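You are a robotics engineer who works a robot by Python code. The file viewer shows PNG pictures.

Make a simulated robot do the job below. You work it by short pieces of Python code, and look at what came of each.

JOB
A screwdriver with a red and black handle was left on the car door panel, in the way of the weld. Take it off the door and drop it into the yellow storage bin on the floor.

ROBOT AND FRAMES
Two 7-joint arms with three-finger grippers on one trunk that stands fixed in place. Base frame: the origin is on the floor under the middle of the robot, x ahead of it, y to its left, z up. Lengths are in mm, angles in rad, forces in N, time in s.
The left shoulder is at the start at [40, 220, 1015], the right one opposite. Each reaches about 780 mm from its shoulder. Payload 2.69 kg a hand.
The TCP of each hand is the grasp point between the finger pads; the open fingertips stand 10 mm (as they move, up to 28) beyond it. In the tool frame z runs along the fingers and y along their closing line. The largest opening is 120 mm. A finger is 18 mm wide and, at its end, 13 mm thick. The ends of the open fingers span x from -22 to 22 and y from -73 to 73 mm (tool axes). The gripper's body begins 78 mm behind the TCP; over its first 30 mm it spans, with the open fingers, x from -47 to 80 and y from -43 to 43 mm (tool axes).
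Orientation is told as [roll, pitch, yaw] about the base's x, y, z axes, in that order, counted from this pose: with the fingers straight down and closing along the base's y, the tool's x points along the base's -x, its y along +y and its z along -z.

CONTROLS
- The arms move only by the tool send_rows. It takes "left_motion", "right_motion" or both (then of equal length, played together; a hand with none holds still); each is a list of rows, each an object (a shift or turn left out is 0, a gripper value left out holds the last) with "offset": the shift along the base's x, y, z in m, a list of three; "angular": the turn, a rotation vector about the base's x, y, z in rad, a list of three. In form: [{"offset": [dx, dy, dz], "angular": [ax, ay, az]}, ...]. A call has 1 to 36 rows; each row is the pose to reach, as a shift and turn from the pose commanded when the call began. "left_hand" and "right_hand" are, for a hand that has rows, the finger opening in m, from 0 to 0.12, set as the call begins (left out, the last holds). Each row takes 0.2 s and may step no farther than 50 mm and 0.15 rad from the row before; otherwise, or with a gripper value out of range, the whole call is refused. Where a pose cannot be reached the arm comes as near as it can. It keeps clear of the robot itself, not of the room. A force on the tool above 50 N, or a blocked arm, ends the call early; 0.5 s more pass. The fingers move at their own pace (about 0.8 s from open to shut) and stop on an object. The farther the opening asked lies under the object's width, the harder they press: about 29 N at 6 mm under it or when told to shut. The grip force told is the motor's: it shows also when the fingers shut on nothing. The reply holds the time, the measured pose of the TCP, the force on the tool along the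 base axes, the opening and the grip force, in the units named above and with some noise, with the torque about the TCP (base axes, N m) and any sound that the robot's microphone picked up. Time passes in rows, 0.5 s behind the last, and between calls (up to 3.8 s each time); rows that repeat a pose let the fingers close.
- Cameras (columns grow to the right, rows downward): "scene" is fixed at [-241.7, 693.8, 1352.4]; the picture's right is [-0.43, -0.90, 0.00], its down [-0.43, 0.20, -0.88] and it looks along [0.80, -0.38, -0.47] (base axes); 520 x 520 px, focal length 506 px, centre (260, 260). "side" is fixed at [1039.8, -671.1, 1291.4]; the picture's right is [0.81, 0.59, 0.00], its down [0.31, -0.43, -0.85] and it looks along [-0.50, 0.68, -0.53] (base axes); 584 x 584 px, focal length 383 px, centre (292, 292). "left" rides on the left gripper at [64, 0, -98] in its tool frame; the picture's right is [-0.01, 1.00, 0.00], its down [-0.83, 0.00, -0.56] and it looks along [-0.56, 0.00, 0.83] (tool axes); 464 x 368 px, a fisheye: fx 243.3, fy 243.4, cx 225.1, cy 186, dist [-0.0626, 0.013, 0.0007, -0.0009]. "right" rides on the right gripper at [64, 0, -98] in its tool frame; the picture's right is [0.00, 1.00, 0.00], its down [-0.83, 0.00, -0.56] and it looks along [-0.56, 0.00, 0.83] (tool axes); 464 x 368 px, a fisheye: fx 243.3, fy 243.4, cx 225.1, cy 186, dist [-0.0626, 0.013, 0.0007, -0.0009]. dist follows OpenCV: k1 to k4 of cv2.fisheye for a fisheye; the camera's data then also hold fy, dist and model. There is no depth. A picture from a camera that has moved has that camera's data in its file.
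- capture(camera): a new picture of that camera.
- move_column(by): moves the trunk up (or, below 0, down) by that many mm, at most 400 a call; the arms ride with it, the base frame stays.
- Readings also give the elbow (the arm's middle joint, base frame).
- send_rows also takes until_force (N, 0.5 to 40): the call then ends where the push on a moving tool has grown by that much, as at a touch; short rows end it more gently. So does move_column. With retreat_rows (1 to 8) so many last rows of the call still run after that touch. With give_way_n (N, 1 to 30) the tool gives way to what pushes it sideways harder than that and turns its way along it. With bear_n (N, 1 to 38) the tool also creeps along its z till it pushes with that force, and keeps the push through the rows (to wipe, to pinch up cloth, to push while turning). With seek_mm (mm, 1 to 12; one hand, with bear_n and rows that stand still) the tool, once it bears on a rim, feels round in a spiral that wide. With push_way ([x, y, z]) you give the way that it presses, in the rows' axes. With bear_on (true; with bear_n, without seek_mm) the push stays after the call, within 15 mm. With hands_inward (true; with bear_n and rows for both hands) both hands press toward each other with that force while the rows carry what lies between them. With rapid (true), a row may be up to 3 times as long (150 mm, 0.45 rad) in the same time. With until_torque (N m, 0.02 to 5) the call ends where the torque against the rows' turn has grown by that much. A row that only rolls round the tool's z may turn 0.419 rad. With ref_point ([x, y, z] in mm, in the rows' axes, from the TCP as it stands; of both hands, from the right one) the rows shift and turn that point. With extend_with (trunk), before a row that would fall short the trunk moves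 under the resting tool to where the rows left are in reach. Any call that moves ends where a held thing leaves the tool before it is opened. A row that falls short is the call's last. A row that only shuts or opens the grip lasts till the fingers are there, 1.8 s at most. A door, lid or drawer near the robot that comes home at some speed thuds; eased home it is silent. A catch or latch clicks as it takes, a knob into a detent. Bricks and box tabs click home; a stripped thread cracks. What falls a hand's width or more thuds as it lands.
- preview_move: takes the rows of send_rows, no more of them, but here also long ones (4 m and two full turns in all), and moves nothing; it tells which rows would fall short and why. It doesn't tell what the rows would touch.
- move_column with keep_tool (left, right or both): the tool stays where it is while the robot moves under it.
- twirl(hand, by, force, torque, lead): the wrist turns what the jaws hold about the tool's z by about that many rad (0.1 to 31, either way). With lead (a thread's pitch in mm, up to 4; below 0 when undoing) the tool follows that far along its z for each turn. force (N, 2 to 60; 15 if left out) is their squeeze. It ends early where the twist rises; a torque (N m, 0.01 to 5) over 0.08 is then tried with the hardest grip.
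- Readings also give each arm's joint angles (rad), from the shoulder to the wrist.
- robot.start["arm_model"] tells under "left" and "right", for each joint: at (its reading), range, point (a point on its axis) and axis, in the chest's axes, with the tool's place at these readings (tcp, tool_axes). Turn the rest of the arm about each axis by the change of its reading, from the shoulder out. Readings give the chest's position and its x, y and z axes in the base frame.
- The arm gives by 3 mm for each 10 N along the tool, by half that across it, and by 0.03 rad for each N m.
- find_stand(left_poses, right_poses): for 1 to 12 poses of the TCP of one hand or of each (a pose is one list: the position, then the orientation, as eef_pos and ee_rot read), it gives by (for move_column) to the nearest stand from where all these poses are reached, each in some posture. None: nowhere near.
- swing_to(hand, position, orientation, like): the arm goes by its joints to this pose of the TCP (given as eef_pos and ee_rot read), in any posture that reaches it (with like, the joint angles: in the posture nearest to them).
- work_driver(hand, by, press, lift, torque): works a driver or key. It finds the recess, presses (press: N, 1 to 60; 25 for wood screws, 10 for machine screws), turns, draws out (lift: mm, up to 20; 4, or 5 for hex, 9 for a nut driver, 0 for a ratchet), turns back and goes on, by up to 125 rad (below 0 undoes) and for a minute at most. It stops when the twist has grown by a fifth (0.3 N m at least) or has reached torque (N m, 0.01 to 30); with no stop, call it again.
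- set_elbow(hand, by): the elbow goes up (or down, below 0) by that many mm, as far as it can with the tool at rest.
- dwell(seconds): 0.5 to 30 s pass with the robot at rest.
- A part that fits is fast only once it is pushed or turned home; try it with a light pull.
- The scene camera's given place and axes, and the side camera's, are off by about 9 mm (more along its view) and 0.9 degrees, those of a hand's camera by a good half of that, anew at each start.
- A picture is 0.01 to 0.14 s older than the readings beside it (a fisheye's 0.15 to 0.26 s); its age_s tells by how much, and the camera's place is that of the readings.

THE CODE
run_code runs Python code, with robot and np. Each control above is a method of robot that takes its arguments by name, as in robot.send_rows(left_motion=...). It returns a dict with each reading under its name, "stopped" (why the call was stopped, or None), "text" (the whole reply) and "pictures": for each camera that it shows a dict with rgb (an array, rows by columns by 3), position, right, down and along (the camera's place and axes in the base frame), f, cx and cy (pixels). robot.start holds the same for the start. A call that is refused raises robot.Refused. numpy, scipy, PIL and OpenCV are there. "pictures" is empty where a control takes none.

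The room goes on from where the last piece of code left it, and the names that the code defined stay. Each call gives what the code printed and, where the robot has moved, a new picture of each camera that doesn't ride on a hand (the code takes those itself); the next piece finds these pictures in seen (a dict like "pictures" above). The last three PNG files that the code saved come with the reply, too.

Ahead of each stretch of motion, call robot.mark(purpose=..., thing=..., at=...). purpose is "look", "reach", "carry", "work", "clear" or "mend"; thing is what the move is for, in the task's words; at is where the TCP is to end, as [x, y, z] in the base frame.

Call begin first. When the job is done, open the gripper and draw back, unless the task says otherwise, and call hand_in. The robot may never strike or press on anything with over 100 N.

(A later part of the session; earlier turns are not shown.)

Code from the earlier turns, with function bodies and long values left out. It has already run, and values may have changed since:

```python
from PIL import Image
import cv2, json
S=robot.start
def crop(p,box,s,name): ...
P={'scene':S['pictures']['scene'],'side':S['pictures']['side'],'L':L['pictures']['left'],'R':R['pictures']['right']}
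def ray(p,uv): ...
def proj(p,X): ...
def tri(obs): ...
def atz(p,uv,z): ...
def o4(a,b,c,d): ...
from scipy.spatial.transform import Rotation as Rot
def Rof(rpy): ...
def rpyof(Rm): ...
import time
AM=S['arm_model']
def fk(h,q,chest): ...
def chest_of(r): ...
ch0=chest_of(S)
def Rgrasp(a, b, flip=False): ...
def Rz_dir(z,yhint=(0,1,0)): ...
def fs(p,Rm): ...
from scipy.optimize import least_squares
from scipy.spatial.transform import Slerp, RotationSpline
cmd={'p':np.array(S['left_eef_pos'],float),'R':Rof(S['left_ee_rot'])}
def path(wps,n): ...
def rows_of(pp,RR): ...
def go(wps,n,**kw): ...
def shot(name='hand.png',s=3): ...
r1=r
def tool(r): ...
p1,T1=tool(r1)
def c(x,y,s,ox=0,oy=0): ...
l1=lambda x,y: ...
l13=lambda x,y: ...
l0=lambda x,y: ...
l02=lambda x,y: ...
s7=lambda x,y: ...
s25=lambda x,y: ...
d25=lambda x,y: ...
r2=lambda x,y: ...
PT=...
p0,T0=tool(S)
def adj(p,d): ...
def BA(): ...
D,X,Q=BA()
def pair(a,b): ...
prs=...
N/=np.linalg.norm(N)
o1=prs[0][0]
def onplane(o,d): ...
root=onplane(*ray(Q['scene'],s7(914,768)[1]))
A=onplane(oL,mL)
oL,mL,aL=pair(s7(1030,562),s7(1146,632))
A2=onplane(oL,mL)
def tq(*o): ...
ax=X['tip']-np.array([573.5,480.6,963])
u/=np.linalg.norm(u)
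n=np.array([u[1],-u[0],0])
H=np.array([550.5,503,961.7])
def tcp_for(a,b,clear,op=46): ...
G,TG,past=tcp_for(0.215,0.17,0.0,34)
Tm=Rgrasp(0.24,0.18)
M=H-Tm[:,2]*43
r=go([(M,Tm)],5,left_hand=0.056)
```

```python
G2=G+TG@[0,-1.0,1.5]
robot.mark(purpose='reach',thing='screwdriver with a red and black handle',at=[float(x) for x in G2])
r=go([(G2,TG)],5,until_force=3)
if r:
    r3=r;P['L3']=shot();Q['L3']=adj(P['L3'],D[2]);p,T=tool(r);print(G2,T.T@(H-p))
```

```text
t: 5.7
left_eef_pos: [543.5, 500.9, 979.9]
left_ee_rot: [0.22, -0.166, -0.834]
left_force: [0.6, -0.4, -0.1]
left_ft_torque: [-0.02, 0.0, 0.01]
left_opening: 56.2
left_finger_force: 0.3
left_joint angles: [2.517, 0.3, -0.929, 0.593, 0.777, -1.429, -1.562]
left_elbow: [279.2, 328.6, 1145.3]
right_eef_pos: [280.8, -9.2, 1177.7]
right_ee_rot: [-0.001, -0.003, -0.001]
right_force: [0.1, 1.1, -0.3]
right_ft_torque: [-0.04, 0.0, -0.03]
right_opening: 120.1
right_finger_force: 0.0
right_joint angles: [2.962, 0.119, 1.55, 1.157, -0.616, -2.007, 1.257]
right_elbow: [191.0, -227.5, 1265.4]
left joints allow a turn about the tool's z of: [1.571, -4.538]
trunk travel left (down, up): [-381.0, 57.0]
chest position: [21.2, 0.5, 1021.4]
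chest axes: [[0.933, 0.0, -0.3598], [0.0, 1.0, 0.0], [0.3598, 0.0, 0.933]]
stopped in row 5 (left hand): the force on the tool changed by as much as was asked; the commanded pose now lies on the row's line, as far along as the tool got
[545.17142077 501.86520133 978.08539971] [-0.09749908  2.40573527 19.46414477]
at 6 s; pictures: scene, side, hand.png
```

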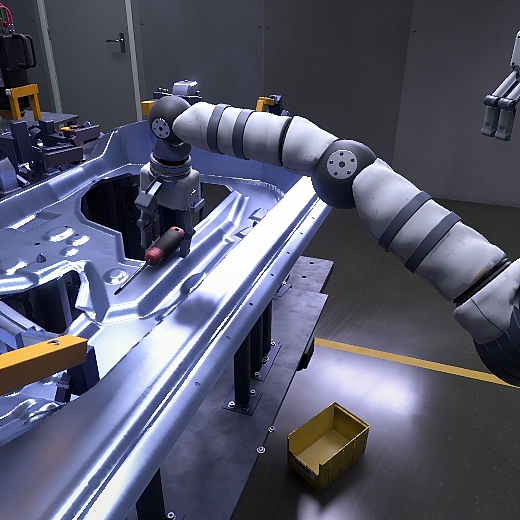

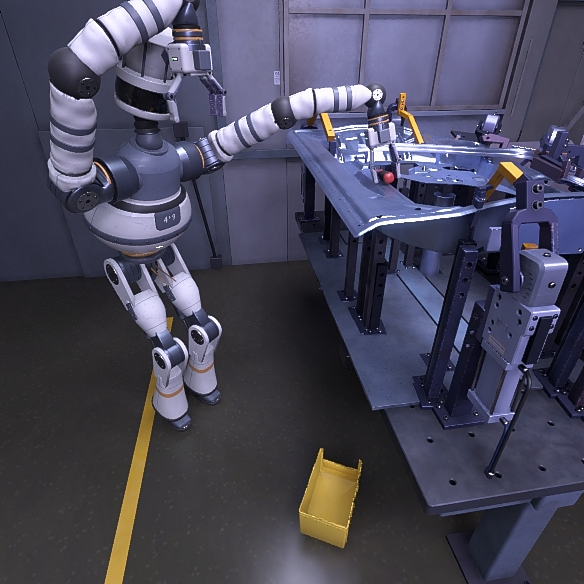

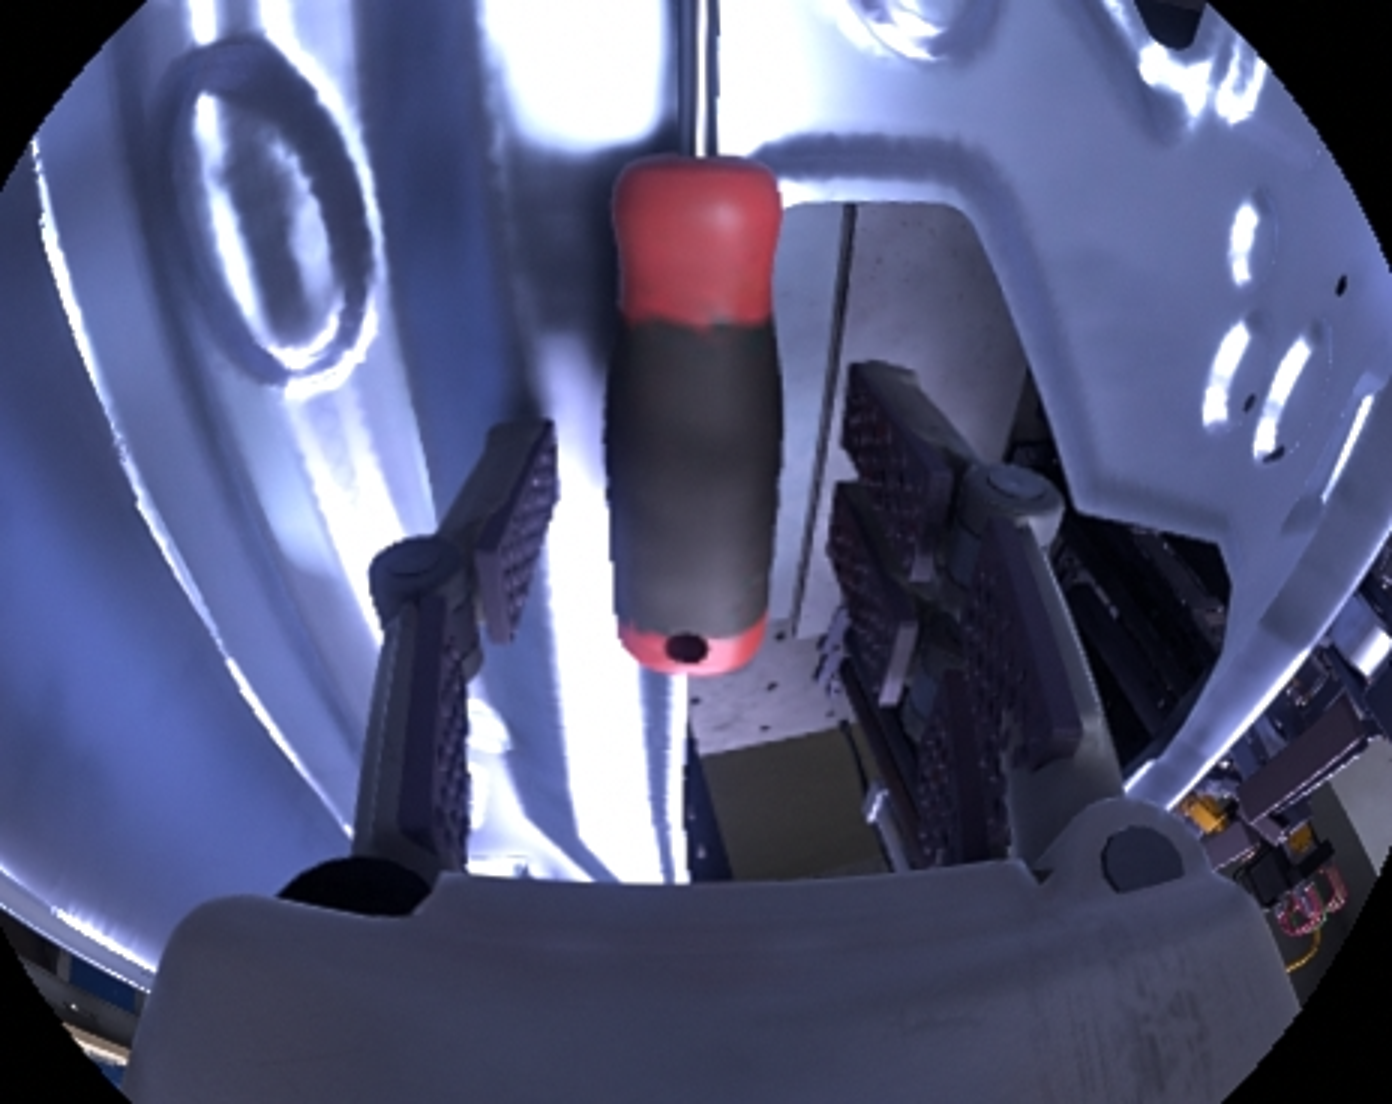

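```python
robot.mark(purpose='reach',thing='screwdriver with a red and black handle',at=[float(x) for x in cmd['p']])
r=robot.send_rows(left_motion=[{'offset':[0,0,0]}],left_hand=0.0)
print(r['text']);r4=r;P['L4']=shot();Q['L4']=adj(P['L4'],D[2])
```

```text
t: 6.4
left_eef_pos: [543.5, 500.5, 980.4]
left_ee_rot: [0.22, -0.163, -0.832]
left_force: [-1.6, 2.7, 2.5]
left_mean force: [-0.49, 0.13, 0.91]
left_ft_torque: [0.06, 0.07, -0.04]
left_opening: 32.7
left_finger_force: 29.1
left_joint angles: [2.515, 0.3, -0.929, 0.59, 0.775, -1.433, -1.559]
left_elbow: [279.2, 328.6, 1145.3]
right_eef_pos: [280.7, -9.0, 1177.7]
right_ee_rot: [-0.001, -0.003, -0.001]
right_force: [-0.4, 0.1, 0.2]
right_mean force: [0.2, -0.21, 0.08]
right_ft_torque: [-0.01, -0.01, 0.0]
right_opening: 120.1
right_finger_force: 0.1
right_joint angles: [2.962, 0.119, 1.55, 1.157, -0.616, -2.007, 1.257]
right_elbow: [191.0, -227.5, 1265.4]
left joints allow a turn about the tool's z of: [1.571, -4.538]
trunk travel left (down, up): [-381.0, 57.0]
chest position: [21.0, 0.6, 1021.5]
chest axes: [[0.9331, 0.0, -0.3595], [0.0, 1.0, -0.0001], [0.3595, 0.0001, 0.9331]]
at 6 s; pictures: scene, side, hand.png
```

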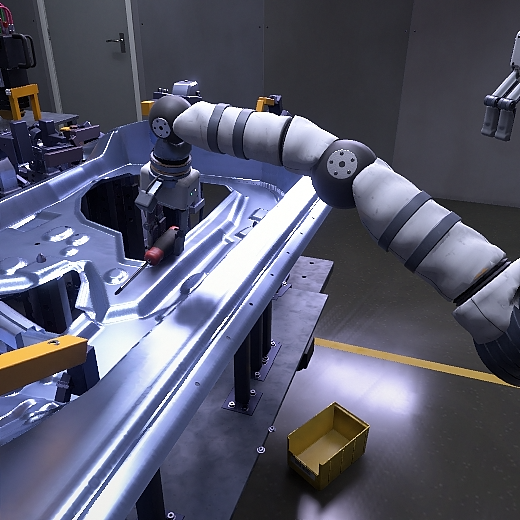

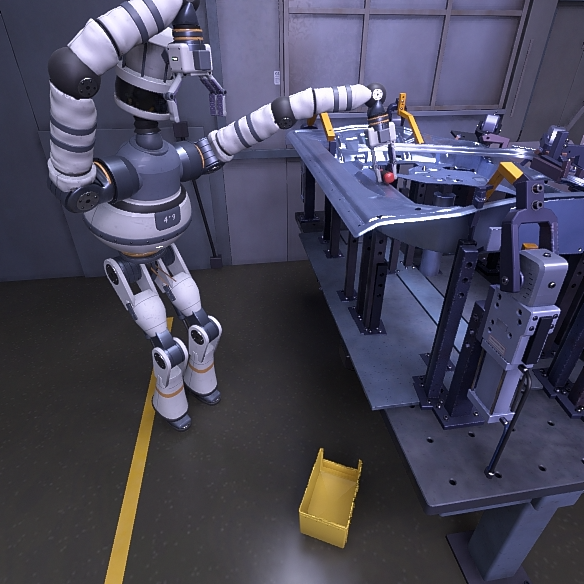

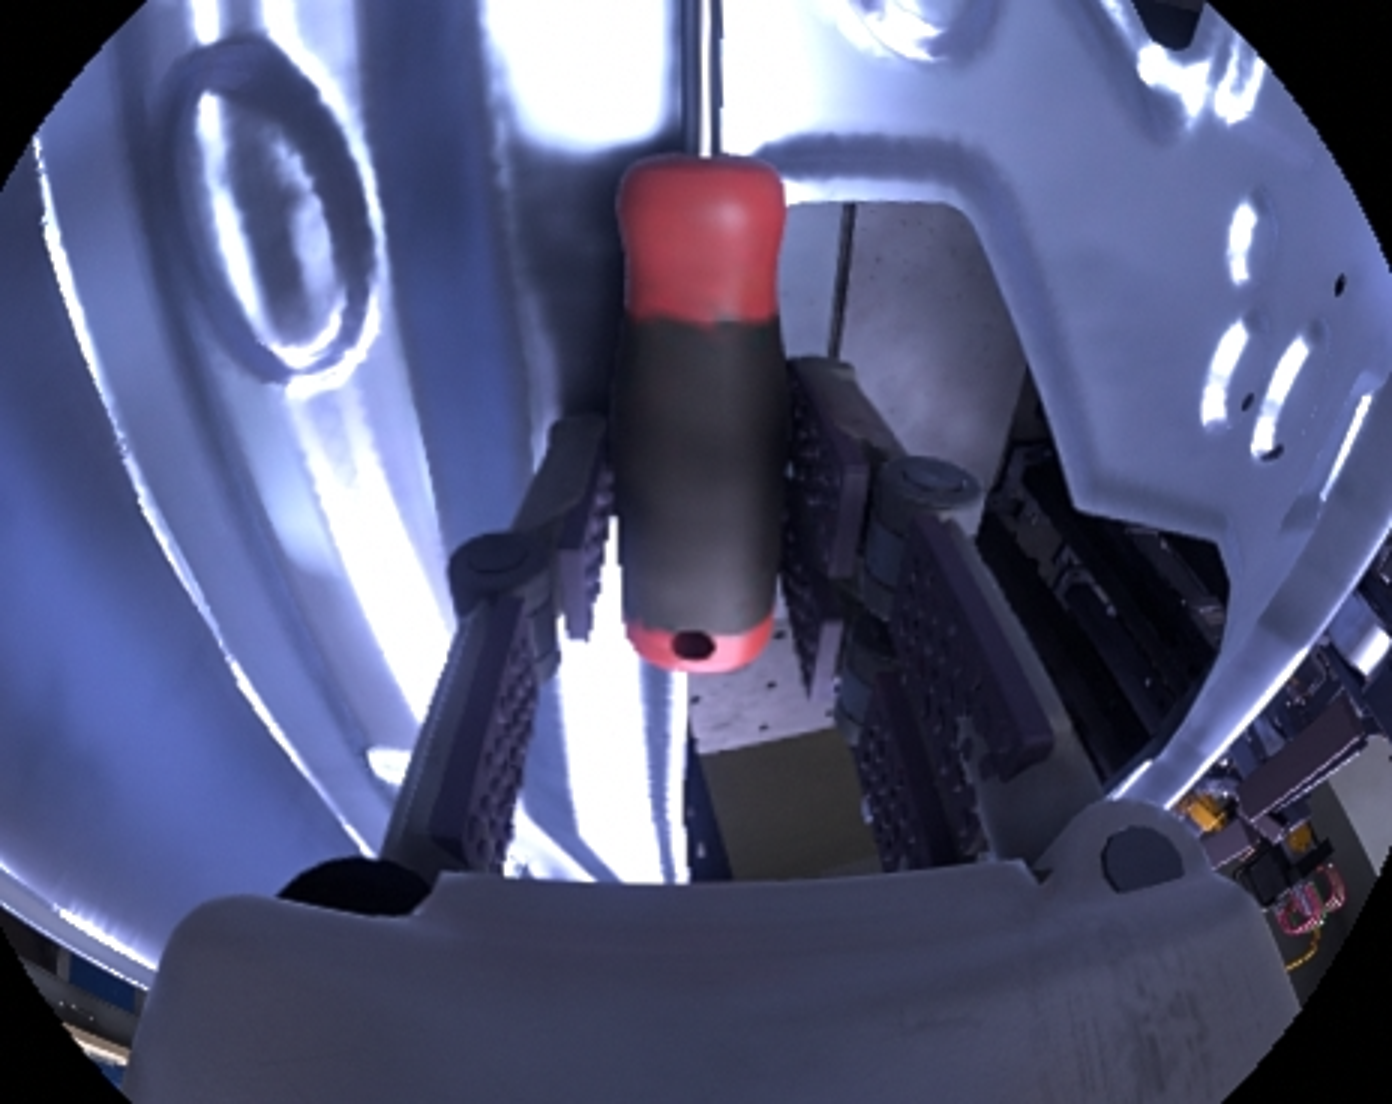

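```python
lim=np.array(AM['left']['range'])
def ik(q,p,T,ch,it=8):
    q=np.array(q,float)
    for _ in range(it):
        a,Ta=fk('left',q,ch);e=np.r_[(p-a[7])/1000,Rot.from_matrix(T@Ta.T).as_rotvec()*.3]
        if np.linalg.norm(e)<2e-4:break
        J=np.zeros((6,7))
        for j in range(7):
            d=q.copy();d[j]+=1e-4;b,Tb=fk('left',d,ch);J[:,j]=np.r_[(b[7]-a[7])/1000,Rot.from_matrix(Tb@Ta.T).as_rotvec()*.3]/1e-4
        q=np.clip(q+J.T@np.linalg.solve(J@J.T+1e-5*np.eye(6),e),lim[:,0],lim[:,1])
    return q
# check the predictor on the move already made
q=S['left_joint angles'];sl=Slerp([0,1],Rot.from_matrix([T0,T1]))
for t in np.linspace(0,1,15): q=ik(q,p0+(p1-p0)*t,sl(t).as_matrix(),ch0)
print(q.round(2),r1['left_joint angles'],fk('left',q,ch0)[0][3],fk('left',r1['left_joint angles'],ch0)[0][3])
Bc=np.mean([X['bin%d'%i] for i in range(4)],0);e=X['bin2']+X['bin3']-X['bin0']-X['bin1'];e[2]=0;e/=np.linalg.norm(e);w=np.array([e[1],-e[0],0]);Z=np.array([0,0,1.])
print(Bc,e)
sdir=np.array([np.cos(.095),0,-np.sin(.095)]);grip=np.array([0,0,19.5])
def Rrel(inc,lean,yaw=0):
    ee=Rot.from_rotvec(Z*yaw).apply(e);ww=np.array([ee[1],-ee[0],0])
    s=ee*np.cos(inc)-Z*np.sin(inc);d=-ee*np.sin(inc)-Z*np.cos(inc);zp=d*np.cos(lean)+ww*np.sin(lean)
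    return np.column_stack([s,np.cross(zp,s),zp])@Rot.from_rotvec([0,-.095,0]).as_matrix()
def balls(q,ch):
    a,T=fk('left',q,ch);B=[]
    for t in np.linspace(0,1,7): B+=[(a[1]+(a[3]-a[1])*t,58),(a[3]+(a[5]-a[3])*t,55-17*t)]
    for v,rr in [((0,0,-165),40),((0,0,-110),62),((65,0,-105),28),((0,0,-50),45),((0,0,10),36)]: B.append((a[7]+T@v,rr))
    for s_,rr in [(-30,17),(40,14),(100,4),(164,4)]: B.append((a[7]+T@(grip+sdir*s_),rr))
    return B,a
def slab(p,c0,z0,z1): return np.hypot(max(0,(c0-p[0]-p[1])/1.414),max(0,z0-p[2],p[2]-z1))
def box(p,lo,hi): return np.linalg.norm(np.maximum(0,np.maximum(np.array(lo)-p,p-np.array(hi))))
def sim(wps,nr,q,ch):
    pp,RR=path(wps,nr);last=cmd['p']
    for i in range(nr):
        q=ik(q,pp[i],RR[i].as_matrix(),ch);B,a=balls(q,ch)
        print(i+1,pp[i].round(),'step',np.linalg.norm(pp[i]-last).round(),'wd',np.linalg.norm(a[5]-a[1]).round(),'elb',a[3].round(),'door %d plate %d right %d'%(min(slab(p,692,930,1022)-rr for p,rr in B),min(slab(p,765,490,570)-rr for p,rr in B),min(min(box(p,(255,-90,1165),(307,72,1260)),box(p,(195,-55,1250),(330,37,1440)))-rr for p,rr in B)),q.round(2));last=pp[i]
TR=Rrel(0.55,0.36);print(TR.round(2))
W1=[([522,489,1035],Rgrasp(.27,.19)),([505,420,1090],Rgrasp(.25,.2)),([540,200,1092],Rgrasp(.12,.27)),([570,10,1040],Rgrasp(.05,.42)),([605,-55,890],Rrel(.5,.32,.25)),([620,-55,700],TR)]
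sim(W1,26,r4['left_joint angles'],chest_of(r4))
print(robot.preview_move(left_motion=rows_of(*path(W1,26)))['text'])
```

```text
[ 2.74  0.18 -1.02  0.86  0.79 -1.45 -1.67] [2.752, 0.178, -1.005, 0.869, 0.775, -1.44, -1.669] [ 246.25734433  296.03854092 1207.83086551] [ 244.6436316   295.7082416  1209.66907463]
[716.91284712 -12.39869145 113.62509674] [-0.28477358  0.95859481  0.        ]
[[-0.2   0.84  0.5 ]
 [ 0.78  0.44 -0.44]
 [-0.6   0.3  -0.74]]
1 [540. 500. 988.] step 8.0 wd 550.0 elb [ 274.  323. 1156.] door -36 plate 371 right 173 [ 2.54  0.28 -0.93  0.64  0.77 -1.42 -1.58]
2 [ 532.  498. 1008.] step 22.0 wd 544.0 elb [ 267.  313. 1174.] door -36 plate 392 right 166 [ 2.61  0.24 -0.95  0.72  0.77 -1.4  -1.61]
3 [ 521.  487. 1038.] step 34.0 wd 536.0 elb [ 254.  296. 1198.] door -29 plate 422 right 155 [ 2.7   0.18 -0.97  0.82  0.76 -1.4  -1.63]
4 [ 511.  461. 1067.] step 40.0 wd 530.0 elb [ 244.  273. 1217.] door 0 plate 451 right 139 [ 2.78  0.1  -0.98  0.89  0.75 -1.43 -1.62]
5 [ 505.  425. 1088.] step 42.0 wd 525.0 elb [ 236.  250. 1229.] door 20 plate 472 right 120 [ 2.82  0.02 -0.98  0.94  0.75 -1.48 -1.57]
6 [ 505.  387. 1100.] step 40.0 wd 523.0 elb [ 232.  227. 1235.] door 32 plate 484 right 99 [ 2.85 -0.06 -0.96  0.96  0.76 -1.52 -1.52]
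7 [ 509.  348. 1105.] step 39.0 wd 521.0 elb [ 230.  207. 1236.] door 37 plate 489 right 79 [ 2.86 -0.13 -0.94  0.98  0.78 -1.55 -1.45]
8 [ 516.  309. 1105.] step 40.0 wd 521.0 elb [ 230.  188. 1234.] door 37 plate 489 right 60 [ 2.86 -0.19 -0.91  0.98  0.81 -1.57 -1.38]
9 [ 525.  269. 1101.] step 41.0 wd 522.0 elb [ 231.  171. 1230.] door 33 plate 485 right 43 [ 2.84 -0.25 -0.88  0.97  0.85 -1.58 -1.31]
10 [ 534.  228. 1096.] step 42.0 wd 524.0 elb [ 234.  156. 1223.] door 24 plate 476 right 28 [ 2.83 -0.3  -0.84  0.95  0.89 -1.59 -1.22]
11 [ 543.  186. 1090.] step 43.0 wd 529.0 elb [ 237.  143. 1216.] door 16 plate 468 right 15 [ 2.8  -0.34 -0.81  0.9   0.93 -1.6  -1.13]
12 [ 549.  143. 1085.] step 43.0 wd 534.0 elb [ 240.  132. 1208.] door 7 plate 461 right 3 [ 2.78 -0.38 -0.78  0.85  0.98 -1.6  -1.03]
13 [ 554.  102. 1079.] step 42.0 wd 539.0 elb [ 243.  125. 1201.] door 16 plate 454 right -4 [ 2.76 -0.4  -0.74  0.79  1.01 -1.59 -0.93]
14 [ 560.   63. 1069.] step 40.0 wd 540.0 elb [ 246.  123. 1198.] door 17 plate 444 right -6 [ 2.75 -0.4  -0.67  0.77  1.01 -1.54 -0.85]
15 [ 566.   28. 1053.] step 38.0 wd 538.0 elb [ 244.  120. 1198.] door 16 plate 428 right -8 [ 2.76 -0.4  -0.54  0.8   0.96 -1.43 -0.8 ]
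16 [ 573.   -0. 1030.] step 38.0 wd 530.0 elb [ 238.  116. 1202.] door 16 plate 403 right -10 [ 2.79 -0.4  -0.35  0.89  0.86 -1.25 -0.79]
17 [582. -22. 999.] step 39.0 wd 519.0 elb [ 234.  111. 1204.] door 27 plate 369 right -19 [ 2.81 -0.4  -0.16  0.99  0.73 -1.01 -0.79]
18 [591. -38. 962.] step 41.0 wd 508.0 elb [ 236.  107. 1199.] door 36 plate 328 right -26 [ 2.8  -0.4  -0.01  1.09  0.62 -0.77 -0.8 ]
19 [599. -49. 922.] step 43.0 wd 498.0 elb [ 244.  105. 1188.] door 37 plate 283 right -31 [ 2.75 -0.4   0.09  1.17  0.54 -0.55 -0.84]
20 [606. -56. 880.] step 42.0 wd 494.0 elb [ 258.  103. 1169.] door 45 plate 238 right -29 [ 2.66 -0.4   0.15  1.2   0.5  -0.37 -0.9 ]
21 [612. -60. 840.] step 41.0 wd 495.0 elb [ 274.  103. 1144.] door 54 plate 197 right -20 [ 2.55 -0.4   0.19  1.2   0.48 -0.25 -0.99]
22 [615. -60. 799.] step 40.0 wd 500.0 elb [ 293.  116. 1117.] door 58 plate 158 right 7 [ 2.43 -0.34  0.23  1.16  0.44 -0.18 -1.09]
23 [618. -59. 759.] step 40.0 wd 508.0 elb [ 309.  131. 1085.] door 74 plate 121 right 41 [ 2.29 -0.29  0.28  1.09  0.39 -0.15 -1.18]
24 [619. -57. 726.] step 33.0 wd 517.0 elb [ 319.  143. 1054.] door 73 plate 93 right 74 [ 2.18 -0.24  0.33  1.02  0.34 -0.14 -1.27]
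25 [620. -55. 707.] step 20.0 wd 523.0 elb [ 322.  149. 1034.] door 72 plate 79 right 94 [ 2.1  -0.22  0.36  0.96  0.31 -0.14 -1.32]
26 [620. -55. 700.] step 7.0 wd 525.0 elb [ 323.  151. 1027.] door 73 plate 75 right 101 [ 2.08 -0.21  0.37  0.94  0.3  -0.14 -1.33]
every row is in reach
at 6 s; pictures: scene, side
```

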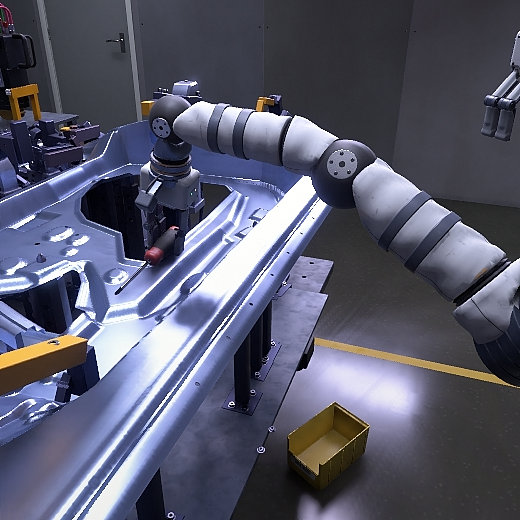

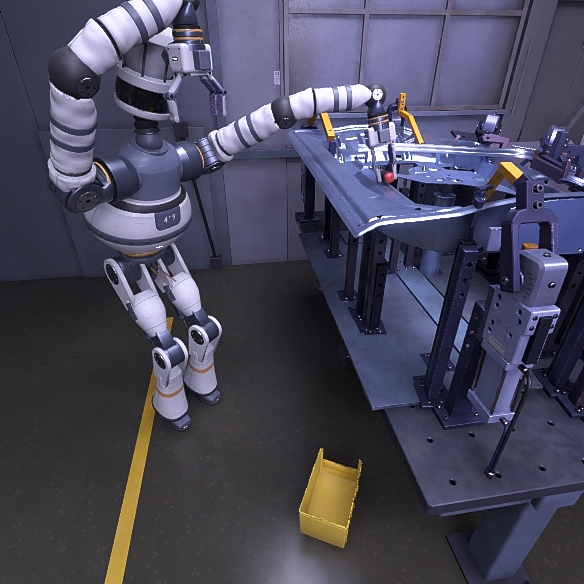

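```python
W1=[([522,489,1037],Rgrasp(.27,.19)),([485,430,1097],Rgrasp(.25,.2)),([425,270,1108],Rgrasp(.15,.27)),([415,135,1040],Rgrasp(.1,.4)),([465,55,880],Rrel(.5,.3,.25)),([590,-35,690],TR)]
sim(W1,24,r4['left_joint angles'],chest_of(r4))
print(robot.preview_move(left_motion=rows_of(*path(W1,24)))['text'])
W1b=[([522,489,1037],Rgrasp(.27,.19)),([485,430,1097],Rgrasp(.25,.22)),([440,250,1108],Rgrasp(.1,.42)),([450,90,1030],Rgrasp(-.05,.62)),([490,10,870],Rgrasp(-.1,.72)),([590,-35,690],TR)]
sim(W1b,24,r4['left_joint angles'],chest_of(r4))
print(robot.preview_move(left_motion=rows_of(*path(W1b,24)))['text'])
```

```text
1 [541. 500. 988.] step 9.0 wd 550.0 elb [ 274.  323. 1156.] door -36 plate 372 right 173 [ 2.55  0.28 -0.93  0.64  0.77 -1.42 -1.57]
2 [ 533.  497. 1010.] step 23.0 wd 545.0 elb [ 266.  313. 1174.] door -36 plate 394 right 166 [ 2.61  0.24 -0.95  0.71  0.77 -1.41 -1.6 ]
3 [ 520.  486. 1043.] step 37.0 wd 537.0 elb [ 253.  296. 1200.] door -24 plate 427 right 155 [ 2.71  0.18 -0.97  0.81  0.75 -1.41 -1.63]
4 [ 503.  462. 1074.] step 43.0 wd 528.0 elb [ 239.  272. 1222.] door 6 plate 458 right 140 [ 2.8   0.1  -0.99  0.91  0.74 -1.44 -1.63]
5 [ 485.  429. 1097.] step 44.0 wd 518.0 elb [ 224.  245. 1240.] door 29 plate 481 right 117 [ 2.88  0.   -0.99  1.01  0.73 -1.49 -1.62]
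6 [ 467.  392. 1111.] step 43.0 wd 504.0 elb [ 208.  215. 1254.] door 43 plate 495 right 92 [ 2.95 -0.1  -0.99  1.13  0.73 -1.51 -1.61]
7 [ 451.  353. 1117.] step 43.0 wd 486.0 elb [ 202.  178. 1254.] door 40 plate 492 right 60 [ 2.97 -0.23 -1.02  1.26  0.8  -1.55 -1.62]
8 [ 436.  311. 1115.] step 44.0 wd 467.0 elb [ 196.  138. 1248.] door 36 plate 488 right 30 [ 2.97 -0.37 -1.08  1.39  0.9  -1.61 -1.65]
9 [ 425.  269. 1108.] step 45.0 wd 445.0 elb [ 195.  130. 1245.] door 3 plate 456 right 25 [ 2.97 -0.4  -1.07  1.52  0.96 -1.63 -1.64]
10 [ 417.  226. 1095.] step 45.0 wd 420.0 elb [ 196.  129. 1244.] door -27 plate 414 right 23 [ 2.97 -0.4  -0.99  1.66  1.   -1.61 -1.6 ]
11 [ 413.  186. 1077.] step 44.0 wd 392.0 elb [ 198.  126. 1241.] door -17 plate 378 right 20 [ 2.97 -0.4  -0.83  1.8   1.03 -1.53 -1.54]
12 [ 413.  150. 1054.] step 43.0 wd 364.0 elb [ 201.  122. 1237.] door -9 plate 335 right 15 [ 2.97 -0.4  -0.59  1.94  1.03 -1.39 -1.45]
13 [ 418.  121. 1024.] step 42.0 wd 334.0 elb [ 203.  114. 1232.] door 38 plate 318 right 9 [ 2.97 -0.4  -0.28  2.07  0.98 -1.19 -1.35]
14 [426.  99. 989.] step 42.0 wd 303.0 elb [ 202.  107. 1229.] door 102 plate 342 right 0 [ 2.97 -0.4   0.01  2.21  0.86 -0.98 -1.26]
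15 [437.  81. 951.] step 44.0 wd 293.0 elb [ 209.  152. 1242.] door 124 plate 319 right 27 [ 2.97 -0.22  0.2   2.25  0.8  -0.57 -1.25]
16 [451.  66. 912.] step 45.0 wd 313.0 elb [ 213.  201. 1249.] door 95 plate 259 right 52 [ 2.97 -0.04  0.32  2.17  0.78 -0.11 -1.38]
17 [468.  52. 873.] step 45.0 wd 328.0 elb [ 212.  229. 1250.] door 76 plate 242 right 56 [ 2.97  0.07  0.42  2.1   0.72  0.13 -1.48]
18 [488.  38. 836.] step 44.0 wd 345.0 elb [ 253.  240. 1214.] door 72 plate 205 right 71 [ 2.78  0.11  0.48  2.02  0.64  0.25 -1.52]
19 [508.  22. 802.] step 43.0 wd 372.0 elb [ 282.  238. 1177.] door 73 plate 171 right 85 [ 2.61  0.11  0.52  1.9   0.56  0.28 -1.55]
20 [531.   6. 769.] step 43.0 wd 404.0 elb [ 304.  228. 1140.] door 77 plate 141 right 94 [ 2.47  0.07  0.53  1.75  0.51  0.26 -1.57]
21 [554. -10. 737.] step 43.0 wd 439.0 elb [ 318.  214. 1104.] door 67 plate 113 right 96 [ 2.33  0.02  0.52  1.56  0.48  0.19 -1.6 ]
22 [574. -24. 711.] step 36.0 wd 470.0 elb [ 326.  198. 1071.] door 66 plate 92 right 100 [ 2.22 -0.03  0.5   1.37  0.47  0.11 -1.62]
23 [586. -32. 695.] step 21.0 wd 488.0 elb [ 328.  187. 1050.] door 69 plate 82 right 106 [ 2.15 -0.07  0.49  1.24  0.46  0.05 -1.63]
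24 [590. -35. 690.] step 7.0 wd 495.0 elb [ 328.  184. 1042.] door 69 plate 79 right 109 [ 2.12 -0.08  0.48  1.2   0.46  0.03 -1.63]
every row is in reach
1 [541. 500. 988.] step 9.0 wd 550.0 elb [ 274.  323. 1156.] door -36 plate 372 right 173 [ 2.54  0.28 -0.93  0.64  0.77 -1.42 -1.57]
2 [ 533.  497. 1010.] step 23.0 wd 545.0 elb [ 266.  313. 1174.] door -36 plate 394 right 166 [ 2.61  0.24 -0.95  0.71  0.77 -1.41 -1.6 ]
3 [ 519.  486. 1043.] step 37.0 wd 537.0 elb [ 253.  296. 1200.] door -24 plate 427 right 155 [ 2.71  0.18 -0.97  0.82  0.75 -1.41 -1.63]
4 [ 502.  462. 1074.] step 43.0 wd 527.0 elb [ 237.  272. 1224.] door 6 plate 458 right 140 [ 2.81  0.1  -0.99  0.92  0.74 -1.44 -1.64]
5 [ 484.  429. 1098.] step 44.0 wd 516.0 elb [ 222.  246. 1242.] door 30 plate 482 right 119 [ 2.89  0.01 -0.99  1.02  0.74 -1.48 -1.63]
6 [ 469.  390. 1112.] step 44.0 wd 503.0 elb [ 205.  219. 1256.] door 42 plate 494 right 96 [ 2.96 -0.09 -0.97  1.14  0.76 -1.51 -1.61]
7 [ 457.  349. 1118.] step 44.0 wd 486.0 elb [ 202.  185. 1255.] door 31 plate 483 right 67 [ 2.97 -0.2  -1.01  1.26  0.85 -1.56 -1.63]
8 [ 447.  306. 1117.] step 44.0 wd 468.0 elb [ 198.  150. 1250.] door 22 plate 474 right 38 [ 2.97 -0.33 -1.06  1.38  0.97 -1.62 -1.65]
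9 [ 441.  262. 1110.] step 45.0 wd 448.0 elb [ 194.  130. 1245.] door 0 plate 452 right 25 [ 2.97 -0.4  -1.08  1.5   1.08 -1.66 -1.65]
10 [ 439.  218. 1100.] step 45.0 wd 427.0 elb [ 196.  129. 1244.] door -4 plate 414 right 24 [ 2.97 -0.4  -1.01  1.62  1.15 -1.64 -1.62]
11 [ 439.  175. 1085.] step 45.0 wd 405.0 elb [ 198.  127. 1242.] door -14 plate 378 right 21 [ 2.97 -0.4  -0.88  1.74  1.2  -1.58 -1.58]
12 [ 443.  136. 1066.] step 44.0 wd 385.0 elb [ 200.  124. 1239.] door -11 plate 352 right 17 [ 2.97 -0.4  -0.69  1.84  1.24 -1.47 -1.52]
13 [ 448.  102. 1041.] step 43.0 wd 367.0 elb [ 202.  119. 1235.] door 2 plate 338 right 12 [ 2.97 -0.4  -0.46  1.92  1.27 -1.31 -1.48]
14 [ 454.   73. 1010.] step 42.0 wd 354.0 elb [ 203.  114. 1232.] door 40 plate 320 right 8 [ 2.97 -0.4  -0.25  1.98  1.29 -1.12 -1.46]
15 [461.  50. 975.] step 43.0 wd 350.0 elb [ 203.  110. 1230.] door 61 plate 313 right 0 [ 2.97 -0.4  -0.11  2.    1.35 -0.95 -1.51]
16 [470.  32. 936.] step 44.0 wd 356.0 elb [ 202.  108. 1230.] door 71 plate 306 right -4 [ 2.97 -0.4  -0.04  1.98  1.47 -0.82 -1.62]
17 [481.  18. 895.] step 44.0 wd 366.0 elb [ 202.  107. 1229.] door 67 plate 285 right -7 [ 2.97 -0.4   0.    1.93  1.61 -0.73 -1.77]
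18 [496.   6. 855.] step 44.0 wd 379.0 elb [ 219.  106. 1215.] door 64 plate 256 right -14 [ 2.89 -0.4   0.02  1.87  1.74 -0.66 -1.94]
19 [513.  -5. 817.] step 44.0 wd 398.0 elb [ 245.  106. 1188.] door 64 plate 217 right -22 [ 2.75 -0.4   0.04  1.78  1.84 -0.59 -2.12]
20 [533. -14. 780.] step 43.0 wd 421.0 elb [ 268.  106. 1157.] door 73 plate 175 right -22 [ 2.6  -0.4   0.03  1.65  1.91 -0.51 -2.29]
21 [555. -23. 743.] step 43.0 wd 449.0 elb [ 287.  107. 1121.] door 74 plate 134 right -1 [ 2.45 -0.4   0.02  1.5   1.95 -0.44 -2.44]
22 [574. -30. 714.] step 36.0 wd 474.0 elb [ 299.  107. 1087.] door 80 plate 101 right 27 [ 2.32 -0.4  -0.    1.34  1.94 -0.38 -2.53]
23 [586. -34. 696.] step 22.0 wd 489.0 elb [ 305.  107. 1064.] door 84 plate 84 right 49 [ 2.23 -0.4  -0.02  1.24  1.91 -0.35 -2.55]
24 [590. -35. 690.] step 7.0 wd 495.0 elb [ 306.  108. 1056.] door 86 plate 79 right 56 [ 2.2  -0.4  -0.02  1.2   1.89 -0.34 -2.55]
every row is in reach
at 6 s; pictures: scene, side
```

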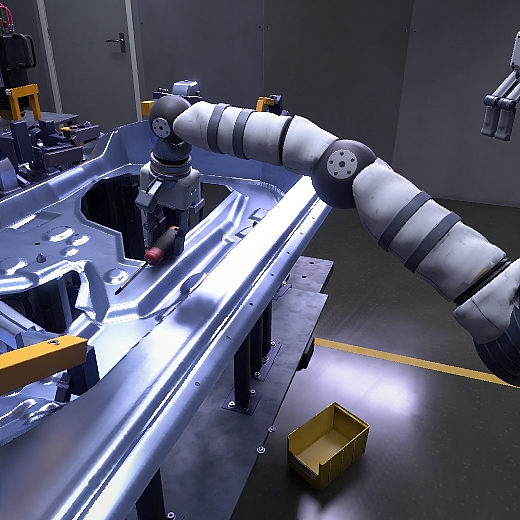

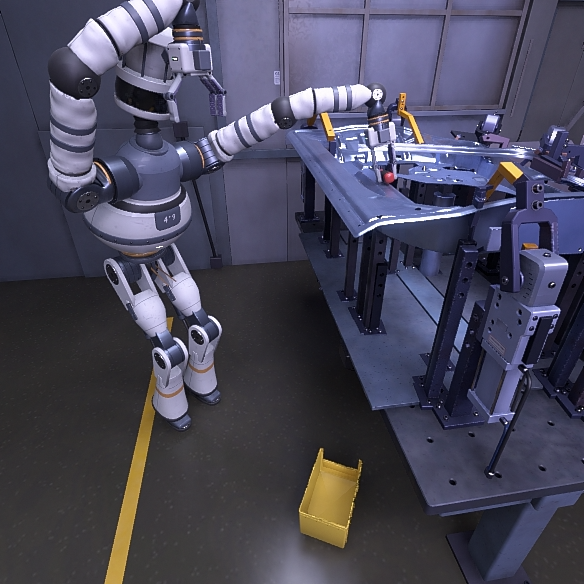

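```python
m=AM['left'];PTS=np.array(m['point'],float);AX=np.array(m['axis'],float);AX/=np.linalg.norm(AX,axis=1)[:,None];AT=np.array(m['at'])
KK=np.array([[[0,-a[2],a[1]],[a[2],0,-a[0]],[-a[1],a[0],0]] for a in AX]);TA=np.array(m['tool_axes']).T
def fkb(q,ch):
    Nn=len(q);Rm=np.tile(ch[1].T,(Nn,1,1));t=np.tile(ch[0],(Nn,1));ps=[];axs=[]
    for i in range(7):
        p=Rm@PTS[i]+t;ps.append(p);axs.append(Rm@AX[i]);th=(q[:,i]-AT[i])[:,None,None]
        Rm=Rm@(np.eye(3)+np.sin(th)*KK[i]+(1-np.cos(th))*KK[i]@KK[i]);t=p-Rm@PTS[i]
    ps.append(Rm@np.array(m['tcp'])+t)
    return np.stack(ps,1),np.stack(axs,1),Rm@TA
def clear(a,T):
    ts=np.linspace(0,1,7);Bp=[a[:,1]+(a[:,3]-a[:,1])*t for t in ts]+[a[:,3]+(a[:,5]-a[:,3])*t for t in ts];rr=[58]*7+list(55-17*ts)
    for v,r_ in [((0,0,-165),40),((0,0,-110),62),((65,0,-105),28),((0,0,-50),45),((0,0,10),36)]+[(grip+sdir*s_,r_) for s_,r_ in [(-30,17),(40,14),(100,4),(164,4)]]:
        Bp.append(a[:,7]+T@np.array(v,float));rr.append(r_)
    Bp=np.stack(Bp,1);rr=np.array(rr)
    sl=lambda c0,z0,z1:(np.hypot(np.maximum(0,(c0-Bp[...,0]-Bp[...,1])/1.414),np.maximum(0,np.maximum(z0-Bp[...,2],Bp[...,2]-z1)))-rr).min(1)
    bx=lambda lo,hi:(np.linalg.norm(np.maximum(0,np.maximum(np.array(lo)-Bp,Bp-np.array(hi))),axis=2)-rr).min(1)
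    return sl(692,930,1022),sl(765,490,570),np.minimum(bx((255,-90,1165),(307,72,1260)),bx((195,-55,1250),(330,37,1440)))
def simb(PP,RM,q0,ch):
    q=np.tile(np.array(q0,float),(len(PP),1));out=[]
    for i in range(PP.shape[1]):
        for it in range(3):
            a,ax,T=fkb(q,ch);er=np.c_[(PP[:,i]-a[:,7])/1000,.3*Rot.from_matrix(RM[:,i]@T.transpose(0,2,1)).as_rotvec()]
            J=np.concatenate([np.cross(ax,a[:,7:8]-a[:,:7])/1000,.3*ax],2).transpose(0,2,1)
            q=q+(J.transpose(0,2,1)@np.linalg.solve(J@J.transpose(0,2,1)+2e-5*np.eye(6),er[...,None]))[...,0]*(0.5 if it==0 else 1)
        a,ax,T=fkb(q,ch);out.append(np.c_[q,np.column_stack(clear(a,T)),a[:,3]])
    return np.stack(out,1)
base=[([500,425,1097],Rgrasp(.3,.2)),([500,230,1110],Rgrasp(.3,.3)),([510,70,1050],Rgrasp(.2,.45)),([540,10,880],Rgrasp(.1,.55))]
def wp_of(x):
    return [([522,489,1037],Rgrasp(.27,.19))]+[(np.array(b[0])+100*x[6*i:6*i+3],Rot.from_rotvec(.5*x[6*i+3:6*i+6]).as_matrix()@b[1]) for i,b in enumerate(base)]+[(np.array([600,-40,690])+np.r_[50*x[24:26],0],TR)]
NR=26
def cost(xs):
    ps=[path(wp_of(x),NR) for x in xs];PP=np.array([p[0] for p in ps]);RM=np.array([p[1].as_matrix() for p in ps])
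    o=simb(PP,RM,r4['left_joint angles'],chest_of(r4));q=o[...,:7];h=lambda v:np.maximum(0,v)**2
    c_=h(40-o[:,5:,7]).sum(1)/20+h(60-o[...,8]).sum(1)/20+h(35-o[...,9]).sum(1)/20
    c_+=3000*(h(q-lim[:,1]+.06)+h(lim[:,0]+.06-q)).sum((1,2))+3000*h(.6-q[...,3]).sum(1)
    c_+=np.linalg.norm(np.diff(PP,axis=1),axis=2).sum(1)/10+np.linalg.norm(np.diff(RM,axis=1),axis=(2,3)).sum(1)*15
    c_+=(np.diff(PP,2,axis=1)**2).sum((1,2))/100+(np.diff(q,axis=1)**2).sum((1,2))*10+(np.diff(RM,2,axis=1)**2).sum((1,2,3))*300
    return c_,o,PP
rng=np.random.default_rng(0);mu=np.zeros(26);Cv=np.eye(26)*.09;t0=time.time()
for g in range(45):
    xs=rng.multivariate_normal(mu,Cv,160);cc=cost(xs)[0];el=xs[np.argsort(cc)[:25]]
    Cv=.7*Cv+.3*(el-mu).T@(el-mu)/25;mu=el.mean(0)
    if time.time()-t0>45:break
cc,o,PP=cost([mu]);print(g,cc)
RRs=path(wp_of(mu),NR)[1]
for i in range(NR): print(i+1,PP[0,i].round(),rpyof(RRs[i].as_matrix()).round(2),o[0,i,:7].round(2),o[0,i,7:].round())
```

```text
44 [391.63505952]
1 [538. 499. 990.] [ 0.23 -0.17 -0.84] [ 2.56  0.27 -0.94  0.66  0.77 -1.41 -1.58] [ -36.  375.  172.  273.  320. 1160.]
2 [ 527.  494. 1017.] [ 0.25 -0.17 -0.84] [ 2.64  0.22 -0.96  0.76  0.76 -1.4  -1.62] [ -36.  402.  161.  263.  306. 1183.]
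3 [ 523.  479. 1059.] [ 0.3  -0.22 -0.88] [ 2.74  0.18 -0.96  0.8   0.77 -1.42 -1.64] [  -8.  444.  156.  248.  295. 1206.]
4 [ 545.  450. 1102.] [ 0.39 -0.35 -1.  ] [ 2.8   0.19 -0.9   0.74  0.84 -1.42 -1.66] [  17.  469.  159.  237.  298. 1216.]
5 [ 579.  414. 1135.] [ 0.55 -0.5  -1.19] [ 2.83  0.2  -0.8   0.72  0.95 -1.35 -1.73] [  29.  481.  162.  233.  300. 1220.]
6 [ 613.  375. 1158.] [ 0.77 -0.6  -1.42] [ 2.86  0.19 -0.67  0.81  1.08 -1.2  -1.89] [  37.  489.  159.  228.  294. 1226.]
7 [ 641.  335. 1173.] [ 1.02 -0.68 -1.65] [ 2.88  0.19 -0.53  0.91  1.23 -1.05 -2.09] [  43.  495.  157.  226.  290. 1229.]
8 [ 664.  291. 1186.] [ 1.25 -0.77 -1.87] [ 2.87  0.2  -0.36  0.98  1.4  -0.93 -2.27] [  46.  498.  156.  229.  290. 1226.]
9 [ 678.  243. 1199.] [ 1.47 -0.91 -2.08] [ 2.85  0.21 -0.21  1.02  1.57 -0.87 -2.36] [  44.  496.  153.  236.  287. 1221.]
10 [ 684.  192. 1213.] [ 1.75 -1.1  -2.37] [ 2.82  0.2  -0.06  1.06  1.74 -0.83 -2.37] [  41.  493.  145.  242.  279. 1217.]
11 [ 684.  140. 1223.] [ 2.29 -1.28 -2.94] [ 2.81  0.17  0.08  1.11  1.92 -0.79 -2.34] [  41.  493.  135.  246.  268. 1216.]
12 [ 679.   88. 1227.] [-2.99 -1.31  2.31] [ 2.8   0.13  0.21  1.16  2.08 -0.75 -2.29] [  45.  497.  123.  249.  254. 1216.]
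13 [ 669.   38. 1223.] [-2.38 -1.18  1.63] [ 2.79  0.1   0.32  1.2   2.19 -0.72 -2.21] [  56.  506.  100.  251.  240. 1215.]
14 [ 657.   -9. 1208.] [-2.1  -1.05  1.27] [ 2.77  0.06  0.4   1.23  2.19 -0.69 -2.08] [  92.  512.   81.  255.  228. 1212.]
15 [ 643.  -50. 1178.] [-1.89 -1.    0.96] [ 2.73  0.03  0.45  1.21  2.03 -0.67 -1.87] [  88.  512.   69.  262.  218. 1205.]
16 [ 628.  -84. 1137.] [-1.65 -0.99  0.61] [ 2.68 -0.02  0.43  1.15  1.76 -0.7  -1.59] [  74.  492.   59.  271.  204. 1192.]
17 [ 615. -111. 1087.] [-1.35 -0.99  0.21] [ 2.61 -0.11  0.34  1.01  1.51 -0.81 -1.33] [  59.  458.   42.  282.  179. 1173.]
18 [ 604. -129. 1031.] [-1.04 -0.96 -0.18] [ 2.5  -0.21  0.23  0.83  1.32 -0.94 -1.16] [  48.  414.   27.  294.  155. 1143.]
19 [ 597. -138.  974.] [-0.75 -0.9  -0.5 ] [ 2.38 -0.28  0.12  0.65  1.17 -1.03 -1.07] [  38.  365.   28.  303.  136. 1108.]
20 [ 595. -135.  919.] [-0.52 -0.85 -0.74] [ 2.3  -0.33  0.04  0.6   1.09 -1.02 -1.1 ] [  29.  312.   37.  307.  125. 1086.]
21 [ 597. -123.  866.] [-0.3  -0.81 -0.91] [ 2.29 -0.36  0.01  0.69  1.06 -0.91 -1.23] [  33.  257.   38.  305.  118. 1080.]
22 [ 603. -104.  815.] [-0.09 -0.78 -1.05] [ 2.27 -0.37  0.01  0.82  1.07 -0.74 -1.41] [  40.  199.   40.  305.  115. 1077.]
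23 [611. -79. 764.] [ 0.12 -0.74 -1.17] [ 2.23 -0.36  0.04  0.92  1.1  -0.54 -1.63] [  44.  141.   53.  309.  118. 1065.]
24 [619. -57. 723.] [ 0.28 -0.69 -1.26] [ 2.15 -0.32  0.07  0.94  1.13 -0.37 -1.81] [  56.   93.   73.  315.  126. 1046.]
25 [624. -42. 698.] [ 0.36 -0.65 -1.31] [ 2.1  -0.3   0.1   0.93  1.13 -0.28 -1.92] [  64.   66.   90.  318.  132. 1030.]
26 [626. -38. 690.] [ 0.38 -0.64 -1.32] [ 2.07 -0.29  0.1   0.91  1.13 -0.26 -1.95] [  67.   57.   97.  319.  134. 1024.]
at 6 s; pictures: none, as the robot has not moved
```

```python
ch=chest_of(r4)
def ik_e(p,T,ey,q0,ch):
    def res(q):
        a,_,Ta=fkb(q[None],ch);return np.r_[a[0,7]-p,300*Rot.from_matrix(Ta[0]@T.T).as_rotvec(),.05*(a[0,3,1]-ey)]
    f=least_squares(res,np.clip(q0,lim[:,0]+.06,lim[:,1]-.06),bounds=(lim[:,0]+.05,lim[:,1]-.05));return f.x,np.abs(f.fun[:6]).max()
def swing_check(qa,qb,ch,show=False):
    qs=qa+(qb-qa)*np.linspace(0,1,15)[:,None];a,_,T=fkb(qs,ch);cl=np.column_stack(clear(a,T))
    if show:
        for i in range(15):print(a[i,7].round(),rpyof(T[i]).round(2),a[i,3].round(),cl[i].round())
    return cl.min(0).round(),a[:,7,2].max().round()
LIFT=[([524,490,1037],Rgrasp(.27,.19)),([505,435,1098],Rgrasp(.27,.22))]
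pp,RR=path(LIFT,7);o=simb(pp[None],RR.as_matrix()[None],r4['left_joint angles'],ch);qa=o[0,-1,:7];print(o[0].round(2))
for pe,Te in [([560,-40,1050],Rgrasp(.1,.45)),([560,-60,1020],Rgrasp(.1,.5)),([570,-80,980],Rgrasp(.1,.6)),([575,-90,940],Rgrasp(.1,.65)),([575,-100,900],Rgrasp(.1,.7))]:
    for ey in (180,210,240):
        qb,er=ik_e(np.array(pe,float),Te,ey,np.array([2.6,-.1,.3,.9,.2,-1.2,-.8]),ch);print(pe,ey,qb.round(2),round(er,1),swing_check(qa,qb,ch))
```

```text
[[   2.54    0.28   -0.93    0.63    0.77   -1.42   -1.57  -36.    371.21  174.52  274.43  324.05 1154.99]
 [   2.6     0.25   -0.95    0.69    0.77   -1.41   -1.59  -36.    389.53  168.6   268.32  316.41 1169.69]
 [   2.67    0.21   -0.97    0.76    0.76   -1.41   -1.62  -34.3   417.7   160.24  258.11  303.74 1190.29]
 [   2.75    0.15   -0.98    0.82    0.75   -1.44   -1.61   -6.05  445.95  150.89  247.73  287.8  1208.69]
 [   2.79    0.1    -0.98    0.86    0.75   -1.47   -1.6    14.76  466.76  140.3   239.87  272.98 1221.09]
 [   2.82    0.07   -0.98    0.88    0.75   -1.49   -1.58   26.66  478.66  133.65  235.05  263.42 1227.78]
 [   2.83    0.05   -0.98    0.89    0.75   -1.49   -1.58   30.6   482.6   131.37  233.38  260.13 1229.93]]
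[560, -40, 1050] 180 [ 2.61 -0.05  1.11  0.8  -0.85 -1.28 -0.06] 0.0 (array([-36., 374.,  14.]), np.float64(1098.0))
[560, -40, 1050] 210 [ 2.43 -0.01  1.57  0.8  -1.33 -1.46  0.04] 0.1 (array([-45., 338.,  28.]), np.float64(1098.0))
[560, -40, 1050] 240 [ 2.43 -0.01  1.57  0.8  -1.33 -1.46  0.04] 0.1 (array([-45., 337.,  29.]), np.float64(1098.0))
[560, -60, 1020] 180 [ 2.64 -0.06  0.97  0.95 -0.75 -1.07 -0.01] 0.0 (array([-45., 358.,   8.]), np.float64(1098.0))
[560, -60, 1020] 210 [ 2.37  0.03  1.57  0.95 -1.4  -1.34  0.15] 0.0 (array([-58., 302.,  33.]), np.float64(1098.0))
[560, -60, 1020] 240 [ 2.37  0.03  1.57  0.95 -1.4  -1.34  0.15] 0.1 (array([-58., 301.,  33.]), np.float64(1098.0))
[570, -80, 980] 180 [ 2.63 -0.07  0.88  1.1  -0.74 -0.8   0.05] 0.0 (array([-45., 322.,   7.]), np.float64(1098.0))
[570, -80, 980] 210 [ 2.37  0.06  1.38  1.1  -1.35 -1.07  0.24] 0.0 (array([-62., 270.,  40.]), np.float64(1098.0))
[570, -80, 980] 240 [ 2.27  0.07  1.57  1.1  -1.53 -1.18  0.26] 0.1 (array([-62., 253.,  50.]), np.float64(1098.0))
[575, -90, 940] 180 [ 2.58 -0.07  0.85  1.18 -0.84 -0.63  0.14] 0.0 (array([-62., 282.,  11.]), np.float64(1098.0))
[575, -90, 940] 210 [ 2.37  0.05  1.23  1.18 -1.33 -0.86  0.32] 0.0 (array([-62., 247.,  46.]), np.float64(1098.0))
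[575, -90, 940] 240 [ 2.17  0.09  1.57  1.19 -1.66 -1.09  0.34] 0.1 (array([-62., 215.,  71.]), np.float64(1098.0))
[575, -100, 900] 180 [ 2.51 -0.07  0.83  1.26 -1.04 -0.49  0.31] 0.0 (array([-62., 241.,  24.]), np.float64(1098.0))
[575, -100, 900] 210 [ 2.33  0.05  1.15  1.26 -1.45 -0.72  0.45] 0.0 (array([-62., 215.,  59.]), np.float64(1098.0))
[575, -100, 900] 240 [ 2.06  0.11  1.57  1.26 -1.82 -1.    0.42] 0.0 (array([-62., 176.,  96.]), np.float64(1098.0))
at 6 s; pictures: none, as the robot has not moved
```

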